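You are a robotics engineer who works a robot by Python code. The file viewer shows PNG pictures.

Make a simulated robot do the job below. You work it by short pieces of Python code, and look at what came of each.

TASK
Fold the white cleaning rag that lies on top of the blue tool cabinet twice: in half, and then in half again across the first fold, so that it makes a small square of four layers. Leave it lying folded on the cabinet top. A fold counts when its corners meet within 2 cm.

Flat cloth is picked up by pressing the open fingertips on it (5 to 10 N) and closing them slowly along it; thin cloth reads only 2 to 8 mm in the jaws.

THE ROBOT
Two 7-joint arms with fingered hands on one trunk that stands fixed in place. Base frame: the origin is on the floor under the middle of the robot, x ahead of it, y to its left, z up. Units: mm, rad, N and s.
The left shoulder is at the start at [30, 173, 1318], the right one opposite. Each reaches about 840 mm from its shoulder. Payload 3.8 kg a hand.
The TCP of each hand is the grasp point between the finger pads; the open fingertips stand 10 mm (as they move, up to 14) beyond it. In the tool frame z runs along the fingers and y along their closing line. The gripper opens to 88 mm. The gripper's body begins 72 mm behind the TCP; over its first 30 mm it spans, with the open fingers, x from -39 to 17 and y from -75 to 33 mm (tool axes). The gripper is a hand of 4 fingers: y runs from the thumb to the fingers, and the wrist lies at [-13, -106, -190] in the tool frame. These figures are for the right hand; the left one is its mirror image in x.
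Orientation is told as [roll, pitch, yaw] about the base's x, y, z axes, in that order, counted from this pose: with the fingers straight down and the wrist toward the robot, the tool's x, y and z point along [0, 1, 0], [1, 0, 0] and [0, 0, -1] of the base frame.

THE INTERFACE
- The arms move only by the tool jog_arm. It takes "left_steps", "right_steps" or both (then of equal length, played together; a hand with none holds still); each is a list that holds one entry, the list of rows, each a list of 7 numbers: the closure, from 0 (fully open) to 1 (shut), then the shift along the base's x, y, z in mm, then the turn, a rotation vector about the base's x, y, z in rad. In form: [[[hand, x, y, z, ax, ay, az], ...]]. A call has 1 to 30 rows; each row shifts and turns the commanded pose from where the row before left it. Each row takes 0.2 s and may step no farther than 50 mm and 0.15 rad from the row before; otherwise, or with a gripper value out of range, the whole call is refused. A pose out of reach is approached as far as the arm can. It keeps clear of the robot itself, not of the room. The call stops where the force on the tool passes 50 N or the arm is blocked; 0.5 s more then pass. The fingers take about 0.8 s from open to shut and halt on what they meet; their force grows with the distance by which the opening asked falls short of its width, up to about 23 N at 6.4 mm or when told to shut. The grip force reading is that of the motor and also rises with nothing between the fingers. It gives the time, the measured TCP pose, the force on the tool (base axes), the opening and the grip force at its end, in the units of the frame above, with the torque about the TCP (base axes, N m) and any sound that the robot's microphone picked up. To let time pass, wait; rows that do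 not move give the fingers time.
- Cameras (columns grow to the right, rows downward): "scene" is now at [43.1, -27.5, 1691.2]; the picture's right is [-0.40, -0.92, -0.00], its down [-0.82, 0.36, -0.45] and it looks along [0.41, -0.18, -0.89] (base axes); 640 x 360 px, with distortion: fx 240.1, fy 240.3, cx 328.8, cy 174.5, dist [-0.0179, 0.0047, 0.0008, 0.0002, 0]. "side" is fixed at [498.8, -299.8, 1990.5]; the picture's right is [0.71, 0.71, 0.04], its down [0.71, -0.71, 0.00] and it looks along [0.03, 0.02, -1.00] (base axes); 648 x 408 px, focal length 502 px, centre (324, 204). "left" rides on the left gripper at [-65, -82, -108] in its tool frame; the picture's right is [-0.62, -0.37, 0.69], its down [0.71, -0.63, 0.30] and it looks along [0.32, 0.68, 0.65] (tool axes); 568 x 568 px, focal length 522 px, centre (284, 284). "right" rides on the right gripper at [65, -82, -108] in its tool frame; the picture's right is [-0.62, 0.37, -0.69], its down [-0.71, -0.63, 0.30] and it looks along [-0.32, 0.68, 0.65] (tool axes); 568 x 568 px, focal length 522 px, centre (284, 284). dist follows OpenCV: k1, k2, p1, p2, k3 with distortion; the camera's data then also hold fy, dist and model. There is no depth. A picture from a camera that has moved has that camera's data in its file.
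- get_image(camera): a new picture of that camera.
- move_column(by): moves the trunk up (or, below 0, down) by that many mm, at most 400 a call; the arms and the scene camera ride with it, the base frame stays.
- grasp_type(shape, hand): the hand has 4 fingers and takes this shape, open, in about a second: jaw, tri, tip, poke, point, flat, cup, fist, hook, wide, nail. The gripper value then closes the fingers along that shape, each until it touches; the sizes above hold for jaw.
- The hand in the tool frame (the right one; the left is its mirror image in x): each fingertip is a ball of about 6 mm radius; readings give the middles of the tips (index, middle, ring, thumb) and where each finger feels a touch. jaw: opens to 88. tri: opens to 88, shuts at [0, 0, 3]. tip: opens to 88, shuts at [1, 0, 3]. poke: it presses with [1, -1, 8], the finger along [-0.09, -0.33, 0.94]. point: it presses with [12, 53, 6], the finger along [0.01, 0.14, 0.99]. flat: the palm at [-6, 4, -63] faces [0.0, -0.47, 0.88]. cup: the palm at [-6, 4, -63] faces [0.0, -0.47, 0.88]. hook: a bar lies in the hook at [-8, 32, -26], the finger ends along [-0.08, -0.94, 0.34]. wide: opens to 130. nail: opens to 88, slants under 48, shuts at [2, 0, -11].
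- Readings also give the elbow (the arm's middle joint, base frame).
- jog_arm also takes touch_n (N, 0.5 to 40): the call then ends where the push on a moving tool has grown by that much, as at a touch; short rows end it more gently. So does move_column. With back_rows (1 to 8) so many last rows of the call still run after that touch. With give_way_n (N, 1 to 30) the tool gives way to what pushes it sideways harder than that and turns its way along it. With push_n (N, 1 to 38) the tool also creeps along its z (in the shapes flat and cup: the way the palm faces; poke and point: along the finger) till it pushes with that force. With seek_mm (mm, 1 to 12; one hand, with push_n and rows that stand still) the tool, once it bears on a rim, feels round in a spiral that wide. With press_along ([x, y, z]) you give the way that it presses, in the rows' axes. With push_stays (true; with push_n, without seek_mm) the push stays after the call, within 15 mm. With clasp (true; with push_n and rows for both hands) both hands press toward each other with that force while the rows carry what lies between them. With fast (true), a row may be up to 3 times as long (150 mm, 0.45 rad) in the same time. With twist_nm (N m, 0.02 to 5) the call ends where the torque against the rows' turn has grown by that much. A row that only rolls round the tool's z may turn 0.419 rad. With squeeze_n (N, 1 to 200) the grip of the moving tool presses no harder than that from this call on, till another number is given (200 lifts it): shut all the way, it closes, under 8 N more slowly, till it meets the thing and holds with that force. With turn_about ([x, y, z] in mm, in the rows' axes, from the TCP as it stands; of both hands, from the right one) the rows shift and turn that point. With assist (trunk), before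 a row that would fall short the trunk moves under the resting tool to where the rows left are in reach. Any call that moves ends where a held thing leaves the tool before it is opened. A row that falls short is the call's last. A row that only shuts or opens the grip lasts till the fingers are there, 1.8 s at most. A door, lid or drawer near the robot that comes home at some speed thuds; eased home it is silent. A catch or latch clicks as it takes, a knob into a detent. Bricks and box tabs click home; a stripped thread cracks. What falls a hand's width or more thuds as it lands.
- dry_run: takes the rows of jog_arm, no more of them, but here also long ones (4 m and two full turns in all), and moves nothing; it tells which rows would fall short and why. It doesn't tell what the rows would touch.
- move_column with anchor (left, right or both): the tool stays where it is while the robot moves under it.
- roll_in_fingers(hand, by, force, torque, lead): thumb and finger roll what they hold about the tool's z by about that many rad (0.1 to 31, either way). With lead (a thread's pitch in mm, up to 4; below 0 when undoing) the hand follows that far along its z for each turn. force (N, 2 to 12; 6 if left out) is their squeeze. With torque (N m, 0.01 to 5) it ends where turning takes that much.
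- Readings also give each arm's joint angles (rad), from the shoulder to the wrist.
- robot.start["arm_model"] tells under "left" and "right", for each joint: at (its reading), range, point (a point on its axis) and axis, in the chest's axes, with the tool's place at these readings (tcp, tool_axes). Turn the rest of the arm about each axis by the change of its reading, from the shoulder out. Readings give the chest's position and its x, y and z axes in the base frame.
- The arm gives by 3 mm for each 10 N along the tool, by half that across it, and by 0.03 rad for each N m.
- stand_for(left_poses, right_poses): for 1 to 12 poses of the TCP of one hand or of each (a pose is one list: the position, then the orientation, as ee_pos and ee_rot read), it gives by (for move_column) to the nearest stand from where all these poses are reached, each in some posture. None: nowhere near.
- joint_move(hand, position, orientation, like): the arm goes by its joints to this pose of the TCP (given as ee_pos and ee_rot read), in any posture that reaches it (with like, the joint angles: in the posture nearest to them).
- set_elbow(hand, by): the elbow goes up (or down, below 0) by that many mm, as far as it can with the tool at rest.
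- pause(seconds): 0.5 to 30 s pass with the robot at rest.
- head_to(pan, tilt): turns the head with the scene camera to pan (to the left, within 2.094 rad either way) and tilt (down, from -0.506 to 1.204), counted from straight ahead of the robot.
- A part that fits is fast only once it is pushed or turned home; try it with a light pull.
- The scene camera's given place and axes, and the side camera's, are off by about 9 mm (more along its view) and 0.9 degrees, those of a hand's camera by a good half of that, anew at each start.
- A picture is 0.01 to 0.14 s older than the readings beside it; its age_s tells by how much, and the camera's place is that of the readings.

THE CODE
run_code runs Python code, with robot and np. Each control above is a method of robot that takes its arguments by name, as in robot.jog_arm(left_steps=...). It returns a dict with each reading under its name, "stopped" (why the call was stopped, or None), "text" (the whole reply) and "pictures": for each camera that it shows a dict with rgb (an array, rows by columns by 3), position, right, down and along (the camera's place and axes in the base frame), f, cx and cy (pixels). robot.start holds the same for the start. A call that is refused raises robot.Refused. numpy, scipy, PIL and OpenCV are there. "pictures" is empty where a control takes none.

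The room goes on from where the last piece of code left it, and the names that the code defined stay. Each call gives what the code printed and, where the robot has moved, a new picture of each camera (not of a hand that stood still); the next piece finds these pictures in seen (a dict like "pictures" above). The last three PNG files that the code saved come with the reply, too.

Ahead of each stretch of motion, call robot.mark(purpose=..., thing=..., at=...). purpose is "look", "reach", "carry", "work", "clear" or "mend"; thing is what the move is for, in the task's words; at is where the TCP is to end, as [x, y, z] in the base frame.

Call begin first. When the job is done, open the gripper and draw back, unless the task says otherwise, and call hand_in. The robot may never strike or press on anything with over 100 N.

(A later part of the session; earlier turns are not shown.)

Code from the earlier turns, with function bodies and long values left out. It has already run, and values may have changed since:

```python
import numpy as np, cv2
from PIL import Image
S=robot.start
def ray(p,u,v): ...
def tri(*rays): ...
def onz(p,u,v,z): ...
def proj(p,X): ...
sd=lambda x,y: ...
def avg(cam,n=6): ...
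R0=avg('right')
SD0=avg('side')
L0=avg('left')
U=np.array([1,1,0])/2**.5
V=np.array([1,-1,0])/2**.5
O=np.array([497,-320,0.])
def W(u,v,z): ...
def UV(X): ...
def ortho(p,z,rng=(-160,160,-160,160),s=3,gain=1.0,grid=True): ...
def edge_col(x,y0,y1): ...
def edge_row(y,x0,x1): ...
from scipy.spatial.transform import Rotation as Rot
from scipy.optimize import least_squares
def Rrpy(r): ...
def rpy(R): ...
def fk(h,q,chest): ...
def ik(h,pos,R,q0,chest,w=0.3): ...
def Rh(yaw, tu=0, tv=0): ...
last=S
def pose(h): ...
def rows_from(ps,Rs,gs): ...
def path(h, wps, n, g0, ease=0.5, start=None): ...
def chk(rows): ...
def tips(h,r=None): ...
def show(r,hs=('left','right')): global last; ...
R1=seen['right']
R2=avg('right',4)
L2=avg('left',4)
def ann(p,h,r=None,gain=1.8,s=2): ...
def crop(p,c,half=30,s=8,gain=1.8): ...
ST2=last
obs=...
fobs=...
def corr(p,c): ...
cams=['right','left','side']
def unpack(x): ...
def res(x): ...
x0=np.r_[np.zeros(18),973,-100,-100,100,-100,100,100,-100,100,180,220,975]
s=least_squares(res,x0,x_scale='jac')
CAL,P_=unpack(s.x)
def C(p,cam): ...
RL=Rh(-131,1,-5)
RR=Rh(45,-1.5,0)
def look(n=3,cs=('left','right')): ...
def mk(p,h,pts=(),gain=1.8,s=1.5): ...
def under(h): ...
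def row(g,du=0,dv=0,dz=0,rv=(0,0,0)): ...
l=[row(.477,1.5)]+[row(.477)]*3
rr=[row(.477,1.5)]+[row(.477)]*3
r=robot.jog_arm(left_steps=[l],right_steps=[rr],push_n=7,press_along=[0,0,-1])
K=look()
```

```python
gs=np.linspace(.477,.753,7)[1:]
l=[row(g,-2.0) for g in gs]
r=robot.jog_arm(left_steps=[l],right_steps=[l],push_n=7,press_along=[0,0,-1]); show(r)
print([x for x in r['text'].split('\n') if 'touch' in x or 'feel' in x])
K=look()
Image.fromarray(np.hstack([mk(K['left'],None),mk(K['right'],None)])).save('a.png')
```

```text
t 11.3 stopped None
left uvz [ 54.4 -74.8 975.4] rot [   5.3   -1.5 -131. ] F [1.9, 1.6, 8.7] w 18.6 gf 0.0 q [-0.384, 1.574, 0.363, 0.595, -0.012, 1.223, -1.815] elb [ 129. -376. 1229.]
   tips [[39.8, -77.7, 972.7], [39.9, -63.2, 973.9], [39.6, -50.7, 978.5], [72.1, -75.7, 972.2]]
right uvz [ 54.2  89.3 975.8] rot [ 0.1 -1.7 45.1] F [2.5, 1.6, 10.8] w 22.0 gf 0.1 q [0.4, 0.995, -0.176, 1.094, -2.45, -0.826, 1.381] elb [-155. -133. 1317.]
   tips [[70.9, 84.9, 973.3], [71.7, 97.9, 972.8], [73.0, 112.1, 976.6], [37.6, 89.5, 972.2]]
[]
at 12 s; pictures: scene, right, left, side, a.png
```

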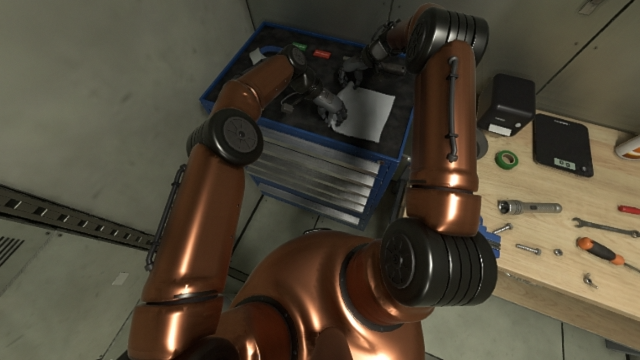

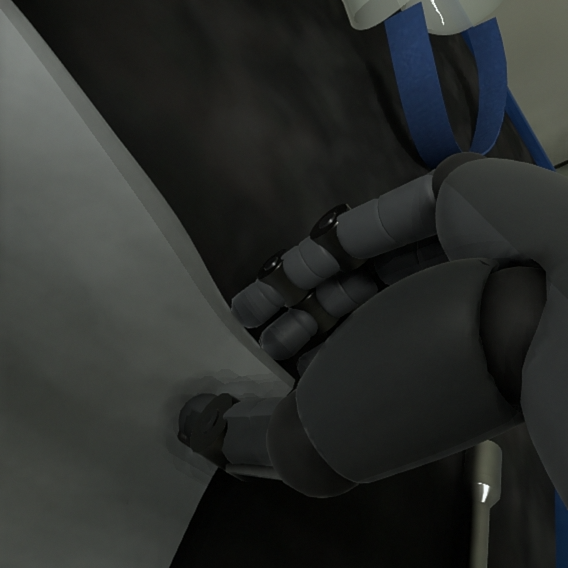

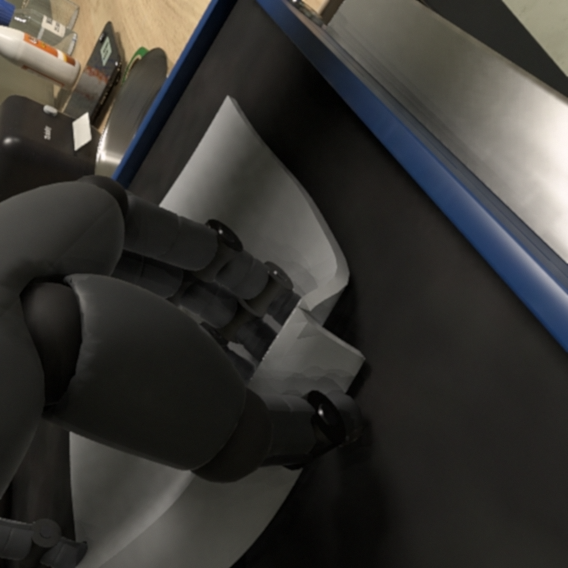

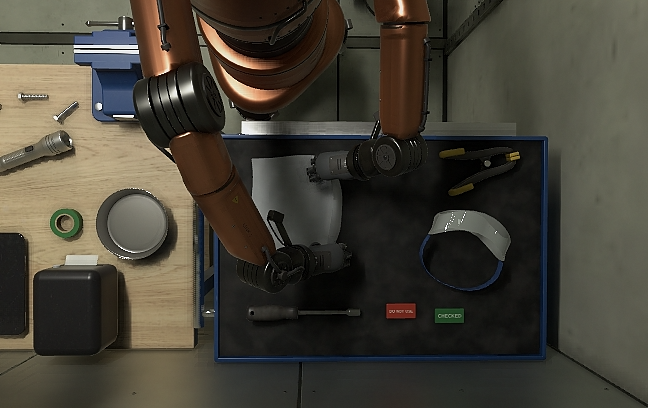

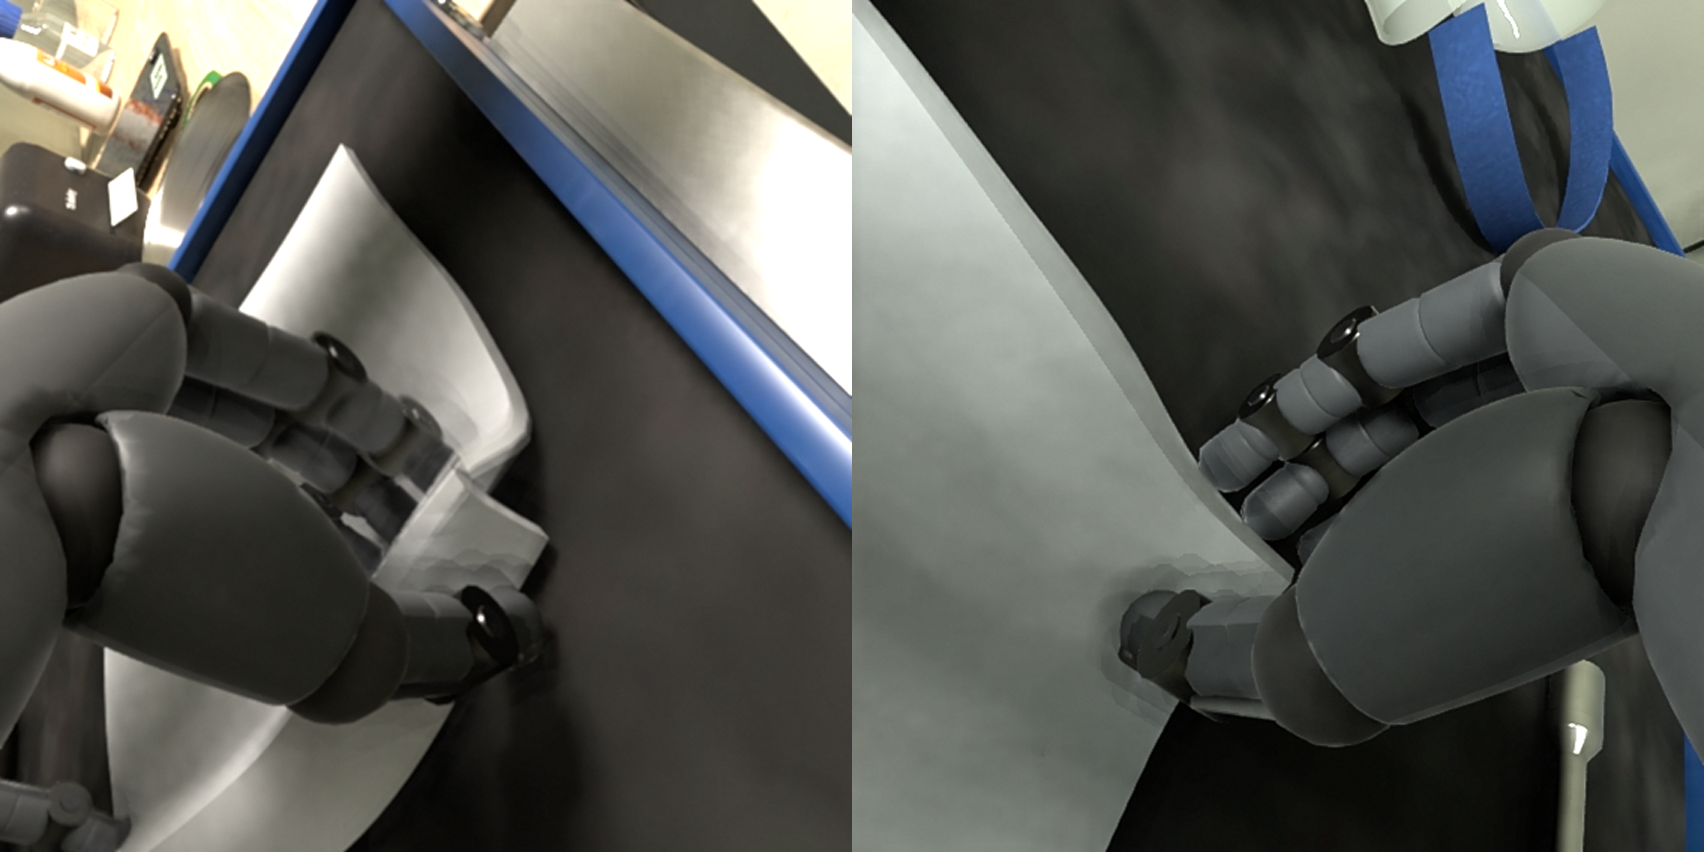

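```python
l=[row(.80,-2.2),row(.85,-2.2),row(.90,-2.2),row(.95,-1.5),row(1,0),row(1,0)]
r=robot.jog_arm(left_steps=[l],right_steps=[l],push_n=7,press_along=[0,0,-1]); show(r)
print(r['text'])
K=look(cs=('left','right','side'))
Image.fromarray(np.hstack([mk(K['left'],None),mk(K['right'],None)])).save('a.png')
Image.fromarray(ortho(K['side'],968,s=2.5,gain=1.5)).save('b.png')
```

```text
t 13.7 stopped None
left uvz [ 46.1 -74.4 975.4] rot [   5.2   -1.4 -131.1] F [0.6, 0.3, 7.3] w 10.3 gf 22.8 q [-0.393, 1.567, 0.363, 0.623, -0.012, 1.199, -1.805] elb [ 127. -374. 1235.]
   tips [[34.5, -78.2, 973.5], [37.0, -64.4, 973.9], [39.7, -50.4, 976.5], [49.9, -75.7, 975.0]]
right uvz [ 44.9  89.7 974.1] rot [ 0.3 -1.9 45. ] F [1.8, 0.6, 6.5] w 8.4 gf 22.5 q [0.419, 0.986, -0.173, 1.108, -2.443, -0.827, 1.356] elb [-158. -133. 1318.]
   tips [[53.2, 80.6, 971.6], [55.4, 97.3, 971.7], [49.0, 113.3, 974.7], [40.1, 88.0, 974.1]]
time: 13.7
left_ee_pos: [477.0, -234.8, 975.4]
left_ee_rot: [0.09, -0.025, -2.288]
left_ft_force: [0.6, 0.3, 7.3]
left_mean force: [1.37, 0.09, 7.1]
left_wrist_torque: [-0.01, 0.1, -0.03]
left_grip_width: 10.3
left_grasp_force: 22.8
left_shape: jaw
left_fingertips: [[-4.8, 11.3, 1.8], [9.1, 9.7, 2.6], [23.5, 8.0, 1.2], [-1.1, -3.9, 0.2]]
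left_joint angles: [-0.393, 1.567, 0.363, 0.623, -0.012, 1.199, -1.805]
left_elbow: [322.0, 34.4, 1235.2]
right_ee_pos: [592.2, -351.7, 974.1]
right_ee_rot: [0.006, -0.034, 0.786]
right_ft_force: [1.8, 0.6, 6.5]
right_mean force: [0.84, 0.9, 6.68]
right_wrist_torque: [0.04, 0.0, -0.01]
right_grip_width: 8.4
right_grasp_force: 22.5
right_shape: jaw
right_fingertips: [[9.1, 8.2, 2.8], [-7.6, 10.4, 2.7], [-23.6, 4.1, -0.6], [1.7, -4.8, -0.2]]
right_joint angles: [0.419, 0.986, -0.173, 1.108, -2.443, -0.827, 1.356]
right_elbow: [291.3, -337.3, 1318.5]
left joints allow a turn about the tool's z of: [0.0, -1.92]
right joints allow a turn about the tool's z of: [2.967, -0.524]
trunk travel left (down, up): [-225.0, 365.0]
chest position: [0.3, -0.0, 1222.2]
chest axes: [[1.0, 0.0, 0.0005], [0.0, 1.0, -0.0006], [-0.0005, 0.0006, 1.0]]
head pan, tilt: [-0.408, 1.107]
at 14 s; pictures: scene, right, left, side, a.png, b.png
```

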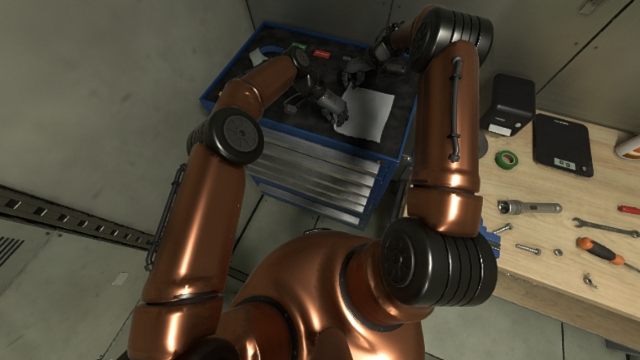

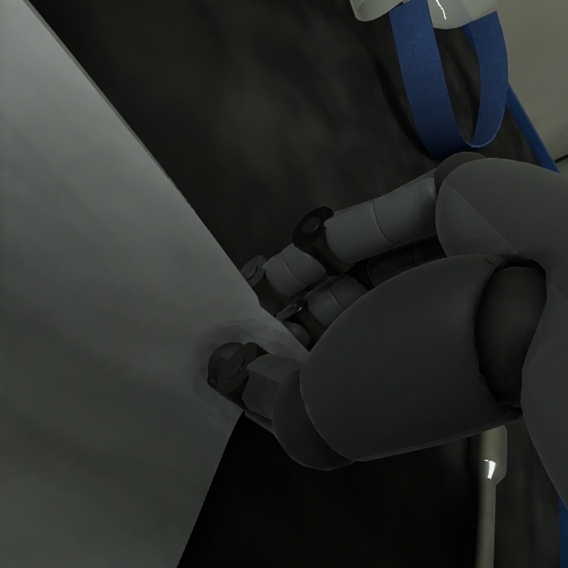

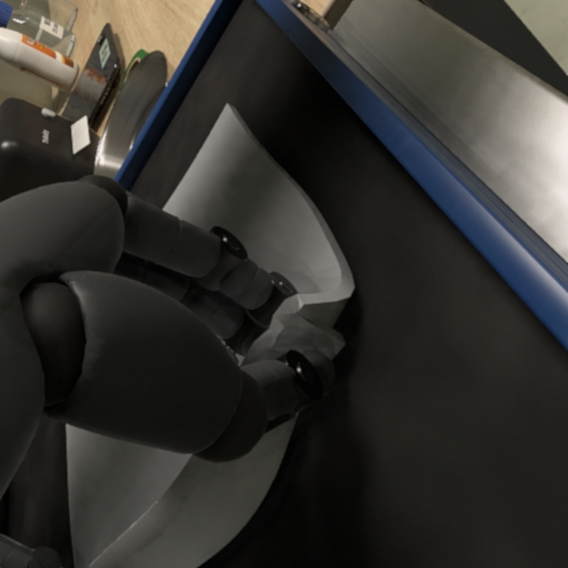

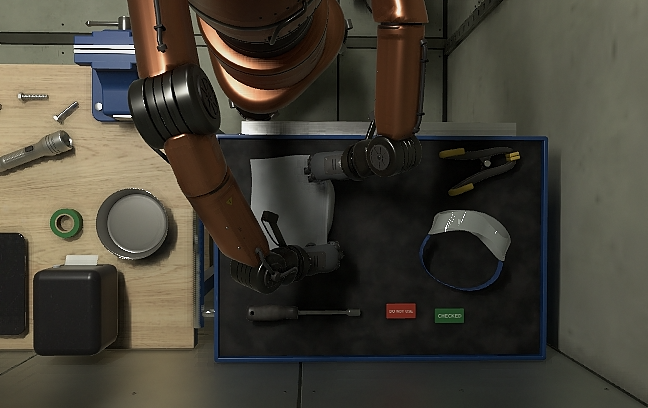

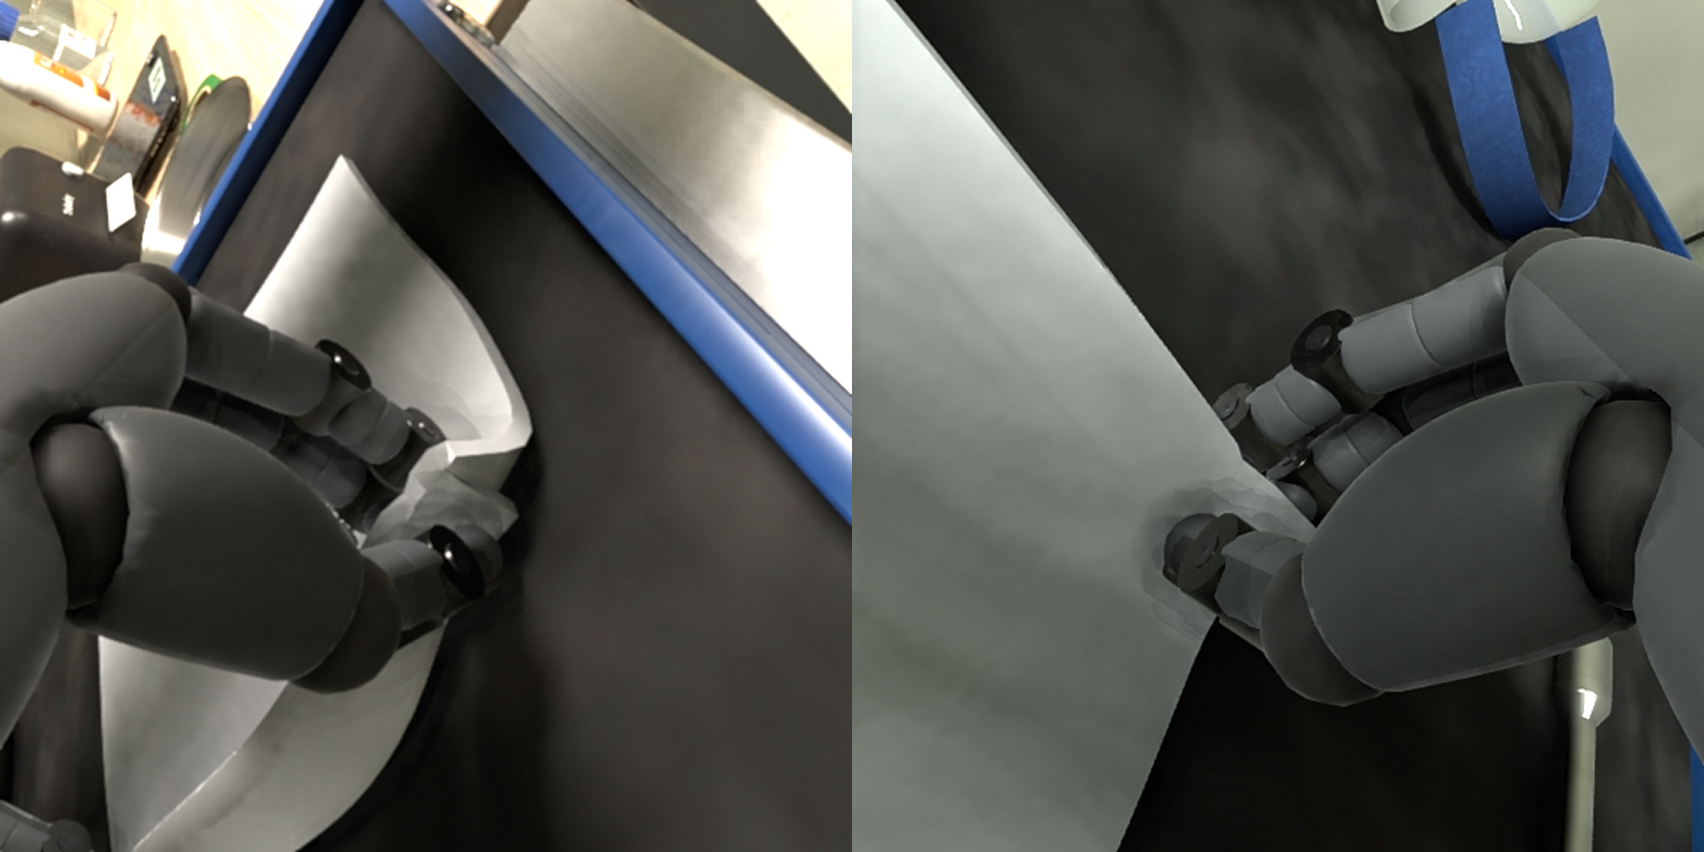

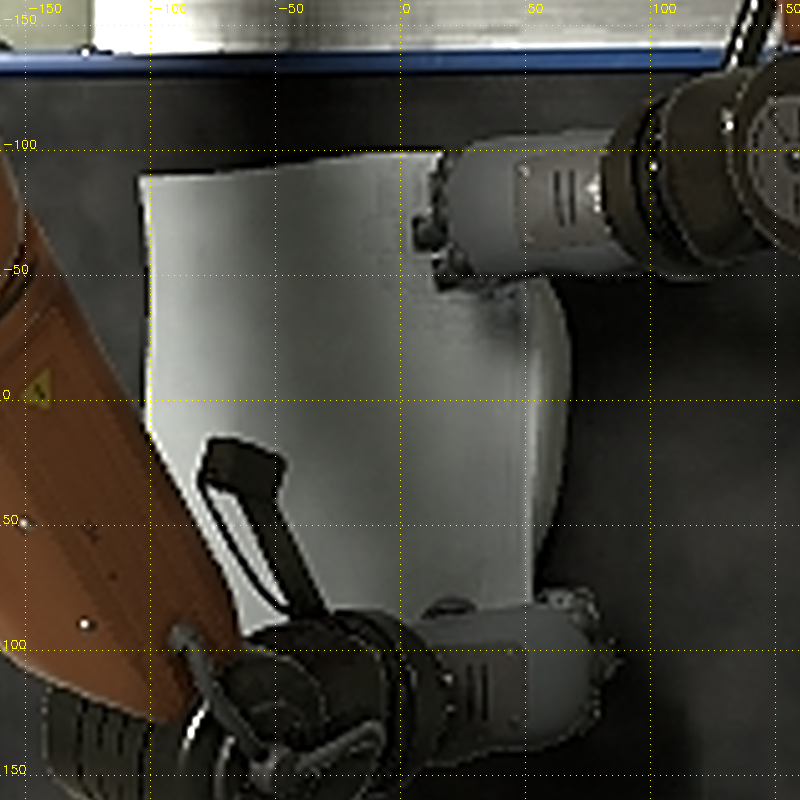

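```python
robot.mark(purpose='work',thing='white cleaning rag',at=[float(x) for x in W(-58,-74,986)])
arc=[(0.2,38,1000,3),(0.47,15,1020,11),(0.73,-13,1023,22),(1,-40,1006,32)]
l=path('left',[(t,W(u,-74.4,z),Rh(-131-2*t,-a,-5-4*t),1) for t,u,z,a in arc],13,1,ease=.4)
rr=path('right',[(t,W(u,89.7,z),Rh(45,-a,0),1) for t,u,z,a in arc],13,1,ease=.4)
print(chk(l),chk(rr))
d=robot.dry_run(left_steps=[l],right_steps=[rr])['text']; print(d)
if d.startswith('every row'):
    r=robot.jog_arm(left_steps=[l],right_steps=[rr]); show(r)
    K=look(cs=('left','right','side'))
    Image.fromarray(np.hstack([mk(K['left'],None),mk(K['right'],None)])).save('a.png')
    Image.fromarray(ortho(K['side'],968,s=2.5,gain=1.5)).save('b.png')
    SC=avg('scene',3); Image.fromarray(crop(SC,(370,105),60,8,1.5)).save('c.png')
```

```text
(np.float64(10.9), np.float64(0.069)) (np.float64(10.9), np.float64(0.069))
every row is in reach
left fingertips at the last pose, as now bent (base frame): [[407.0, -299.0, 993.0], [416.0, -308.0, 996.0], [426.0, -317.0, 1000.0], [417.0, -293.0, 1004.0]]
right fingertips at the last pose, as now bent (base frame): [[531.0, -401.0, 1003.0], [544.0, -412.0, 1004.0], [550.0, -427.0, 1003.0], [527.0, -415.0, 998.0]]
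t 16.8 stopped None
left uvz [ -41.5  -75.9 1000.6] rot [  10.    31.7 -132.5] F [1.3, -1.0, -0.8] w 6.7 gf 23.2 q [-0.841, 1.417, 0.073, 0.911, -0.271, 0.948, -1.388] elb [  12. -370. 1320.]
   tips [[-49.1, -79.0, 991.9], [-49.3, -65.0, 994.8], [-48.2, -53.6, 999.6], [-38.0, -77.1, 1002.3]]
right uvz [ -41.3   90.4 1000.9] rot [ -0.4 -31.6  45.3] F [-1.5, 1.8, -0.2] w 1.0 gf 22.6 q [0.887, 0.949, 0.129, 1.223, -2.138, -1.107, 0.834] elb [-282. -124. 1294.]
   tips [[-31.7, 84.4, 1001.9], [-31.5, 101.1, 1002.4], [-41.0, 114.3, 1002.4], [-44.5, 89.5, 998.3]]
at 17 s; pictures: scene, right, left, side, a.png, b.png, c.png
```

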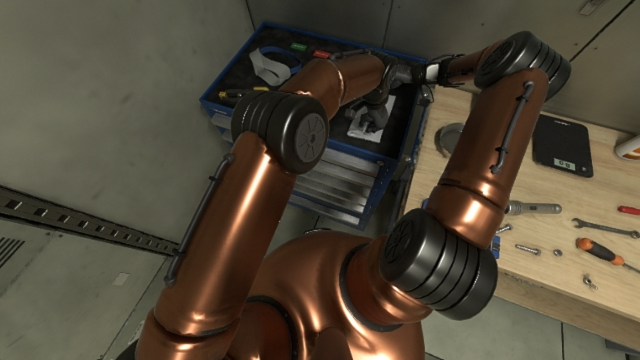

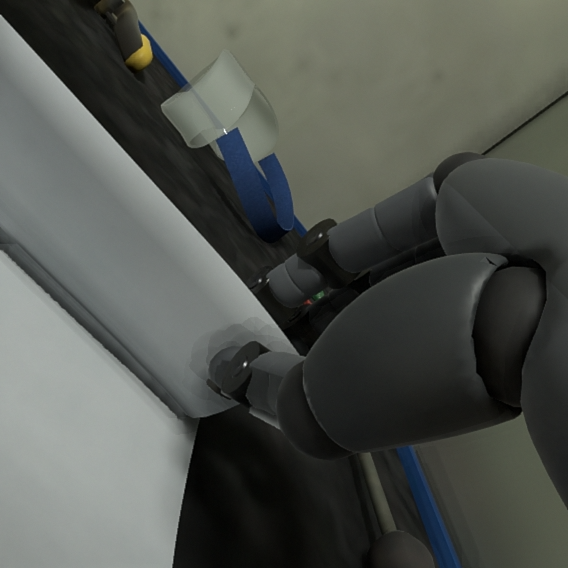

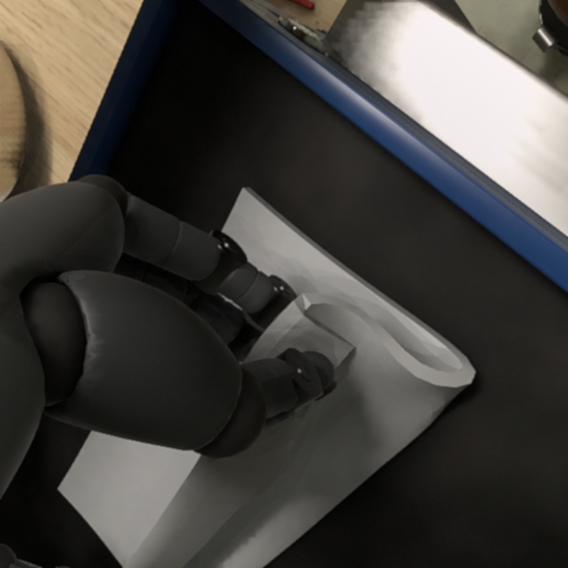

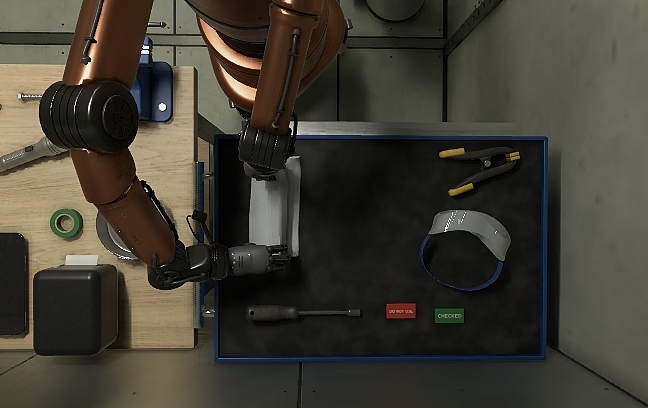

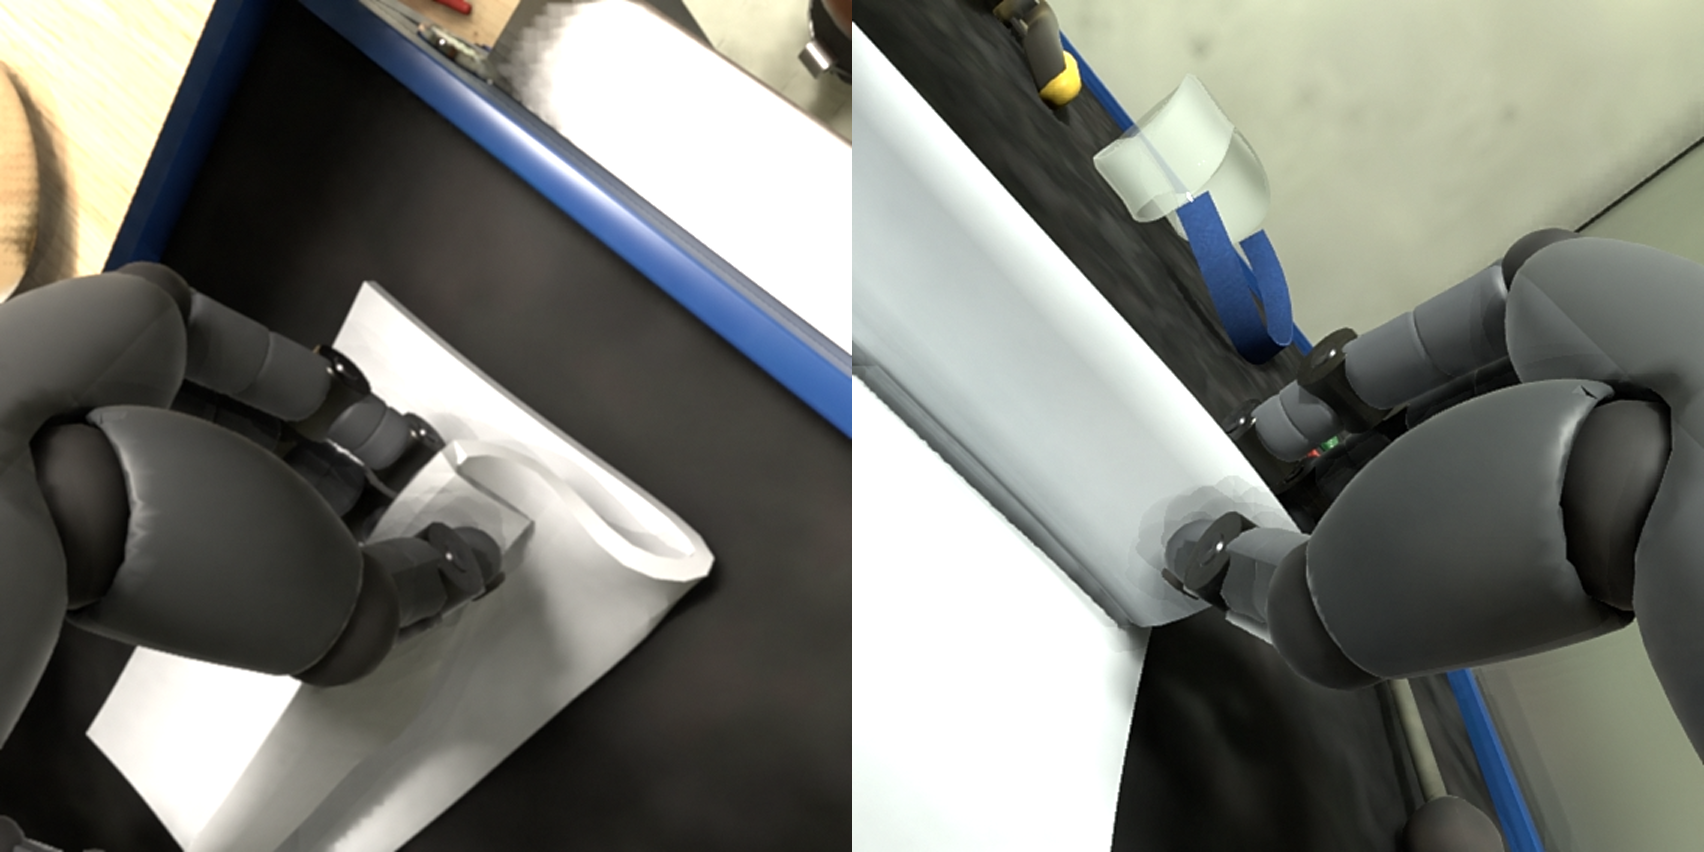

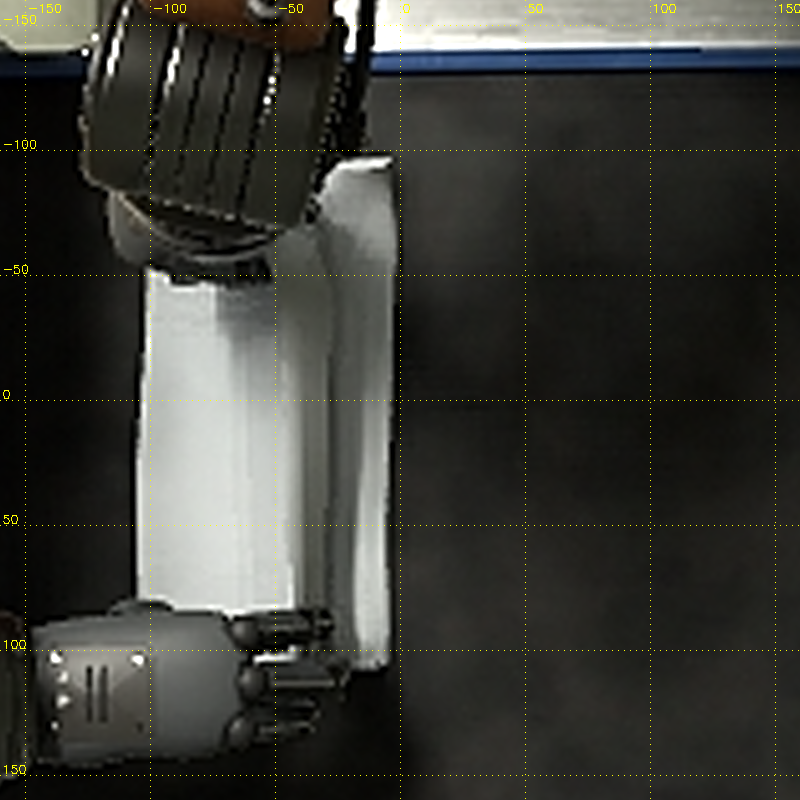

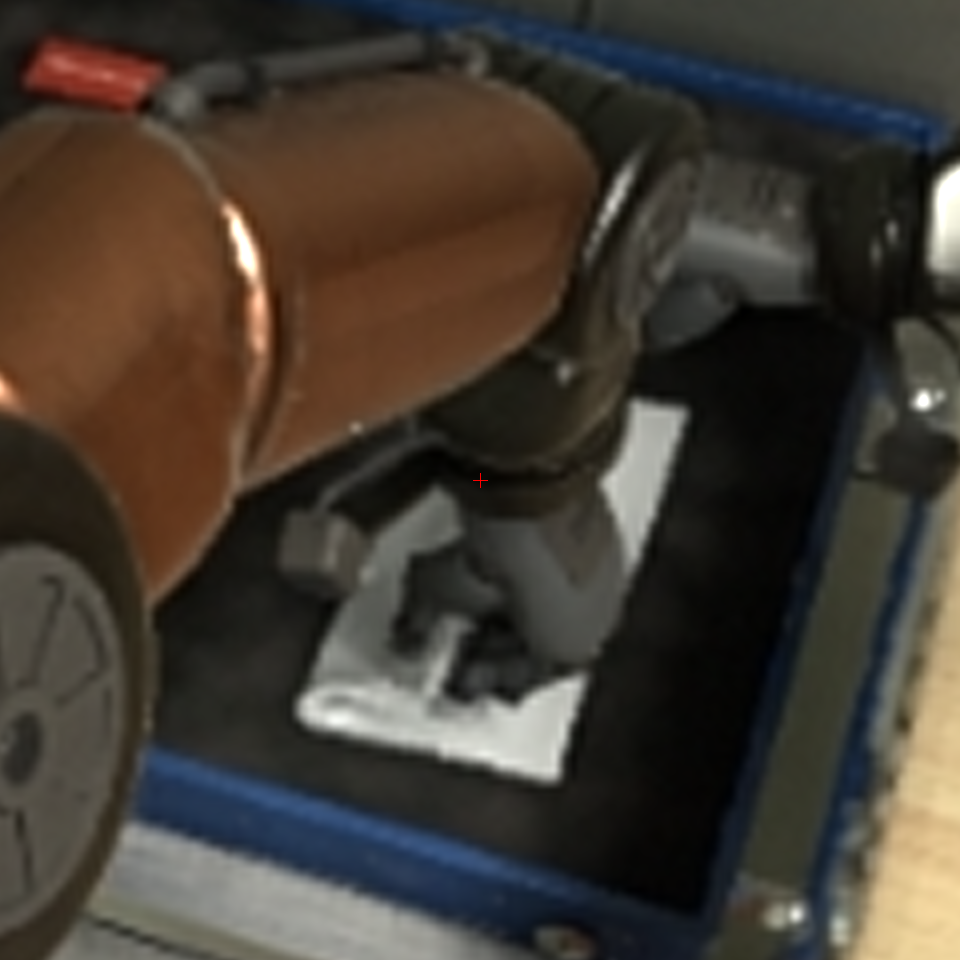

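```python
def onv(p,x,y,v):
    o,d=ray(p,x,y); t=(v-(o-O)@V)/(d@V); return UV(o+d*t)
def onu(p,x,y,u):
    o,d=ray(p,x,y); t=(u-(o-O)@U)/(d@U); return UV(o+d*t)
L=K['left']
print('A',UV(onz(L,245,188,968)),'D',UV(onz(L,58,489,968)))
for nm,px in [('apex',(306,300)),('flap end',(353,348)),('f1',(345,308)),('f2',(375,325)),('f3',(410,364)),('f4',(450,381)),('loop',(471,373)),('low',(440,340)),('low2',(350,265))]:
    print(nm,[onv(L,*px,v).round(0).tolist() for v in (-88,-93,-98)])
Image.fromarray(crop(L,(360,310),130,4,1.6)).save('a.png')
Image.fromarray(crop(K['right'],(250,340),110,4,1.6)).save('b.png')
print(last['right_fingertips'],last['left_fingertips'])
print(last['text'])
```

```text
A [-102.20941475  -90.2233993   968.        ] D [-105.0895882   108.62333721  968.        ]
apex [[-53.0, -88.0, 995.0], [-51.0, -93.0, 1005.0], [-49.0, -98.0, 1015.0]]
flap end [[-34.0, -88.0, 997.0], [-33.0, -93.0, 1007.0], [-32.0, -98.0, 1017.0]]
f1 [[-45.0, -88.0, 981.0], [-43.0, -93.0, 992.0], [-42.0, -98.0, 1003.0]]
f2 [[-35.0, -88.0, 976.0], [-34.0, -93.0, 987.0], [-33.0, -98.0, 998.0]]
f3 [[-19.0, -88.0, 980.0], [-20.0, -93.0, 990.0], [-20.0, -98.0, 1001.0]]
f4 [[-7.0, -88.0, 969.0], [-8.0, -93.0, 980.0], [-9.0, -98.0, 992.0]]
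loop [[-2.0, -88.0, 951.0], [-4.0, -93.0, 964.0], [-5.0, -98.0, 978.0]]
low [[-17.0, -88.0, 947.0], [-17.0, -93.0, 961.0], [-18.0, -98.0, 974.0]]
low2 [[-58.0, -88.0, 951.0], [-56.0, -93.0, 964.0], [-53.0, -98.0, 977.0]]
[[6.0, 8.7, 4.2], [-10.7, 9.1, 3.9], [-23.9, 0.9, -1.0], [0.9, -4.1, 0.5]] [[-4.0, 10.9, 2.9], [10.3, 10.1, 2.4], [22.2, 7.1, 0.7], [-1.1, -3.9, 0.2]]
time: 16.8
left_ee_pos: [414.0, -295.7, 1000.6]
left_ee_rot: [0.174, 0.553, -2.312]
left_ft_force: [1.3, -1.0, -0.8]
left_wrist_torque: [0.02, 0.05, -0.01]
left_grip_width: 6.7
left_grasp_force: 23.2
left_shape: jaw
left_fingertips: [[-4.0, 10.9, 2.9], [10.3, 10.1, 2.4], [22.2, 7.1, 0.7], [-1.1, -3.9, 0.2]]
left_joint angles: [-0.841, 1.417, 0.073, 0.911, -0.271, 0.948, -1.388]
left_elbow: [243.8, -50.1, 1319.8]
right_ee_pos: [531.7, -413.1, 1000.9]
right_ee_rot: [-0.007, -0.552, 0.79]
right_ft_force: [-1.5, 1.8, -0.2]
right_wrist_torque: [0.03, 0.01, -0.01]
right_grip_width: 1.0
right_grasp_force: 22.6
right_shape: jaw
right_fingertips: [[6.0, 8.7, 4.2], [-10.7, 9.1, 3.9], [-23.9, 0.9, -1.0], [0.9, -4.1, 0.5]]
right_joint angles: [0.887, 0.949, 0.129, 1.223, -2.138, -1.107, 0.834]
right_elbow: [210.5, -431.7, 1293.6]
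left joints allow a turn about the tool's z of: [0.175, -1.222]
right joints allow a turn about the tool's z of: [2.793, -0.873]
trunk travel left (down, up): [-225.0, 365.0]
chest position: [0.6, 1.2, 1224.0]
chest axes: [[1.0, 0.0, -0.0003], [0.0, 1.0, 0.0003], [0.0003, -0.0003, 1.0]]
head pan, tilt: [-0.408, 1.107]
at 17 s; pictures: a.png, b.png
```

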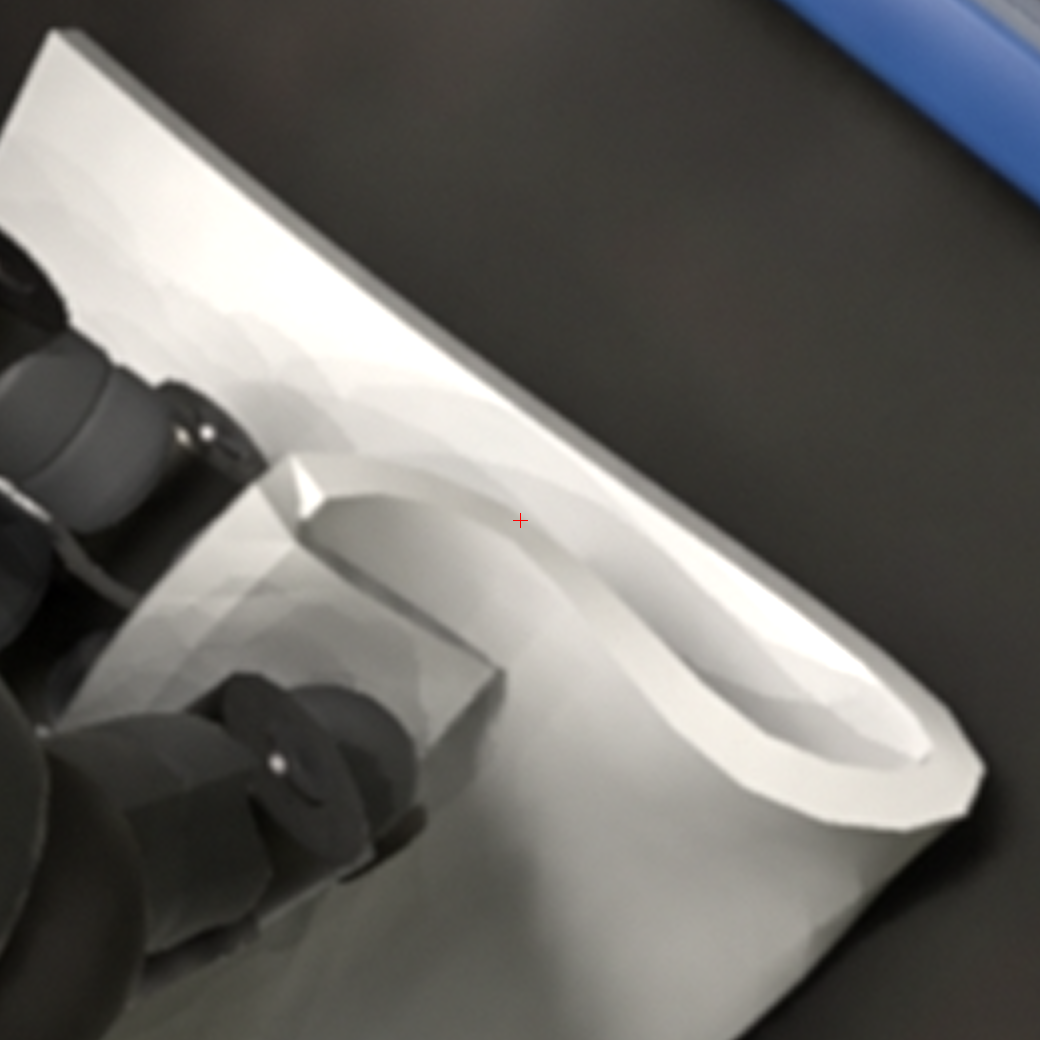

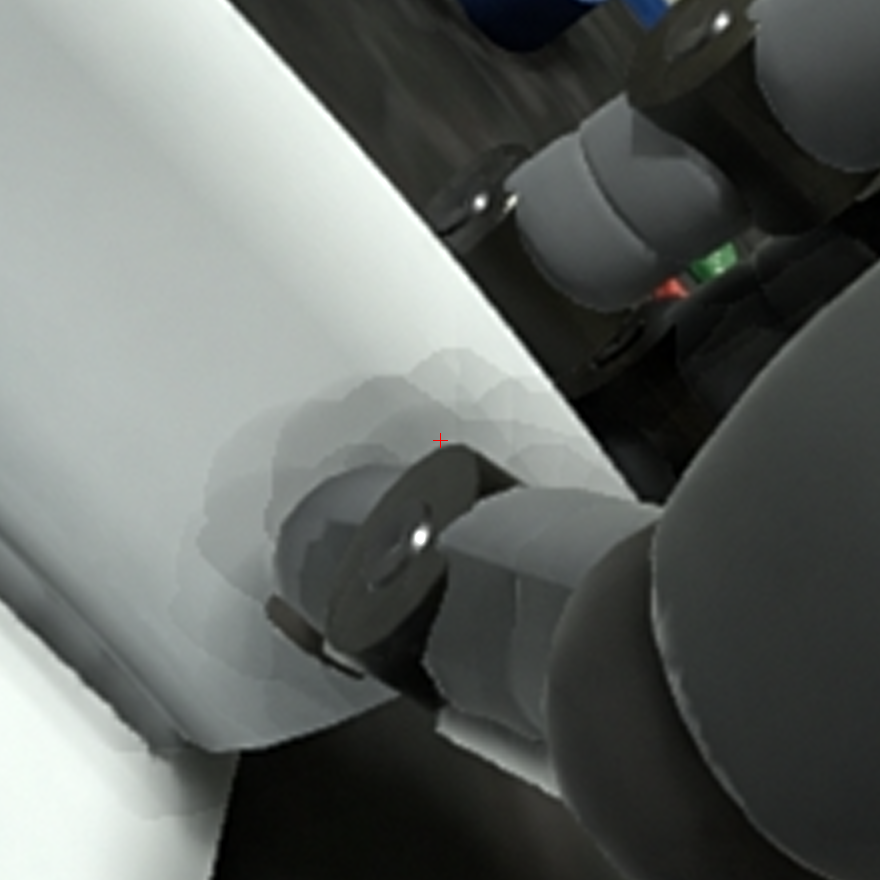

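```python
robot.mark(purpose='work',thing='white cleaning rag',at=[float(x) for x in W(-62,-75.5,986)])
l=path('left',[(.5,W(-54,-75.5,995),Rh(-133,-35,-7),1),(1,W(-62,-75.5,986),Rh(-133,-37,-5),1)],5,1,ease=.4)
rr=path('right',[(.5,W(-58,90,993),Rh(45,-33,0),1),(1,W(-68,90,981),Rh(45,-34,0),1)],5,1,ease=.4)
d=robot.dry_run(left_steps=[l],right_steps=[rr])['text']; print(d)
def views():
    global K
    K=look(cs=('left','right','side'))
    Image.fromarray(np.hstack([mk(K['left'],None,gain=1.5),mk(K['right'],None,gain=1.3)])).save('a.png')
    K['scene']=avg('scene',3)
    Image.fromarray(np.hstack([ortho(K['side'],968,s=2.5,gain=1.3),crop(K['scene'],(375,110),50,8,1.5)])).save('b.png')
if d.startswith('every row'):
    r=robot.jog_arm(left_steps=[l],right_steps=[rr]); show(r); views()
```

```text
every row is in reach
left fingertips at the last pose, as now bent (base frame): [[394.0, -313.0, 978.0], [405.0, -322.0, 980.0], [414.0, -331.0, 984.0], [403.0, -308.0, 990.0]]
right fingertips at the last pose, as now bent (base frame): [[515.0, -421.0, 983.0], [527.0, -433.0, 983.0], [528.0, -448.0, 981.0], [510.0, -433.0, 978.0]]
t 18.3 stopped None
left uvz [-60.7 -73.3 986.4] rot [   6.4   37.2 -132.6] F [1.0, -0.2, -0.3] w 6.7 gf 23.4 q [-0.922, 1.564, 0.031, 0.682, -0.288, 1.105, -1.312] elb [ -24. -362. 1275.]
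   tips [[-67.6, -76.7, 977.2], [-67.6, -62.5, 979.3], [-65.3, -49.8, 983.0], [-56.9, -74.8, 987.9]]
right uvz [-67.4  89.7 981. ] rot [  0.1 -34.1  44.7] F [0.2, 2.4, 2.2] w 1.0 gf 22.7 q [0.948, 1.009, 0.124, 1.169, -2.133, -1.187, 0.798] elb [-292. -122. 1272.]
   tips [[-57.8, 83.8, 982.4], [-57.7, 100.5, 982.9], [-67.3, 113.6, 982.3], [-70.2, 89.8, 977.4]]
at 18 s; pictures: scene, right, left, side, a.png, b.png
```

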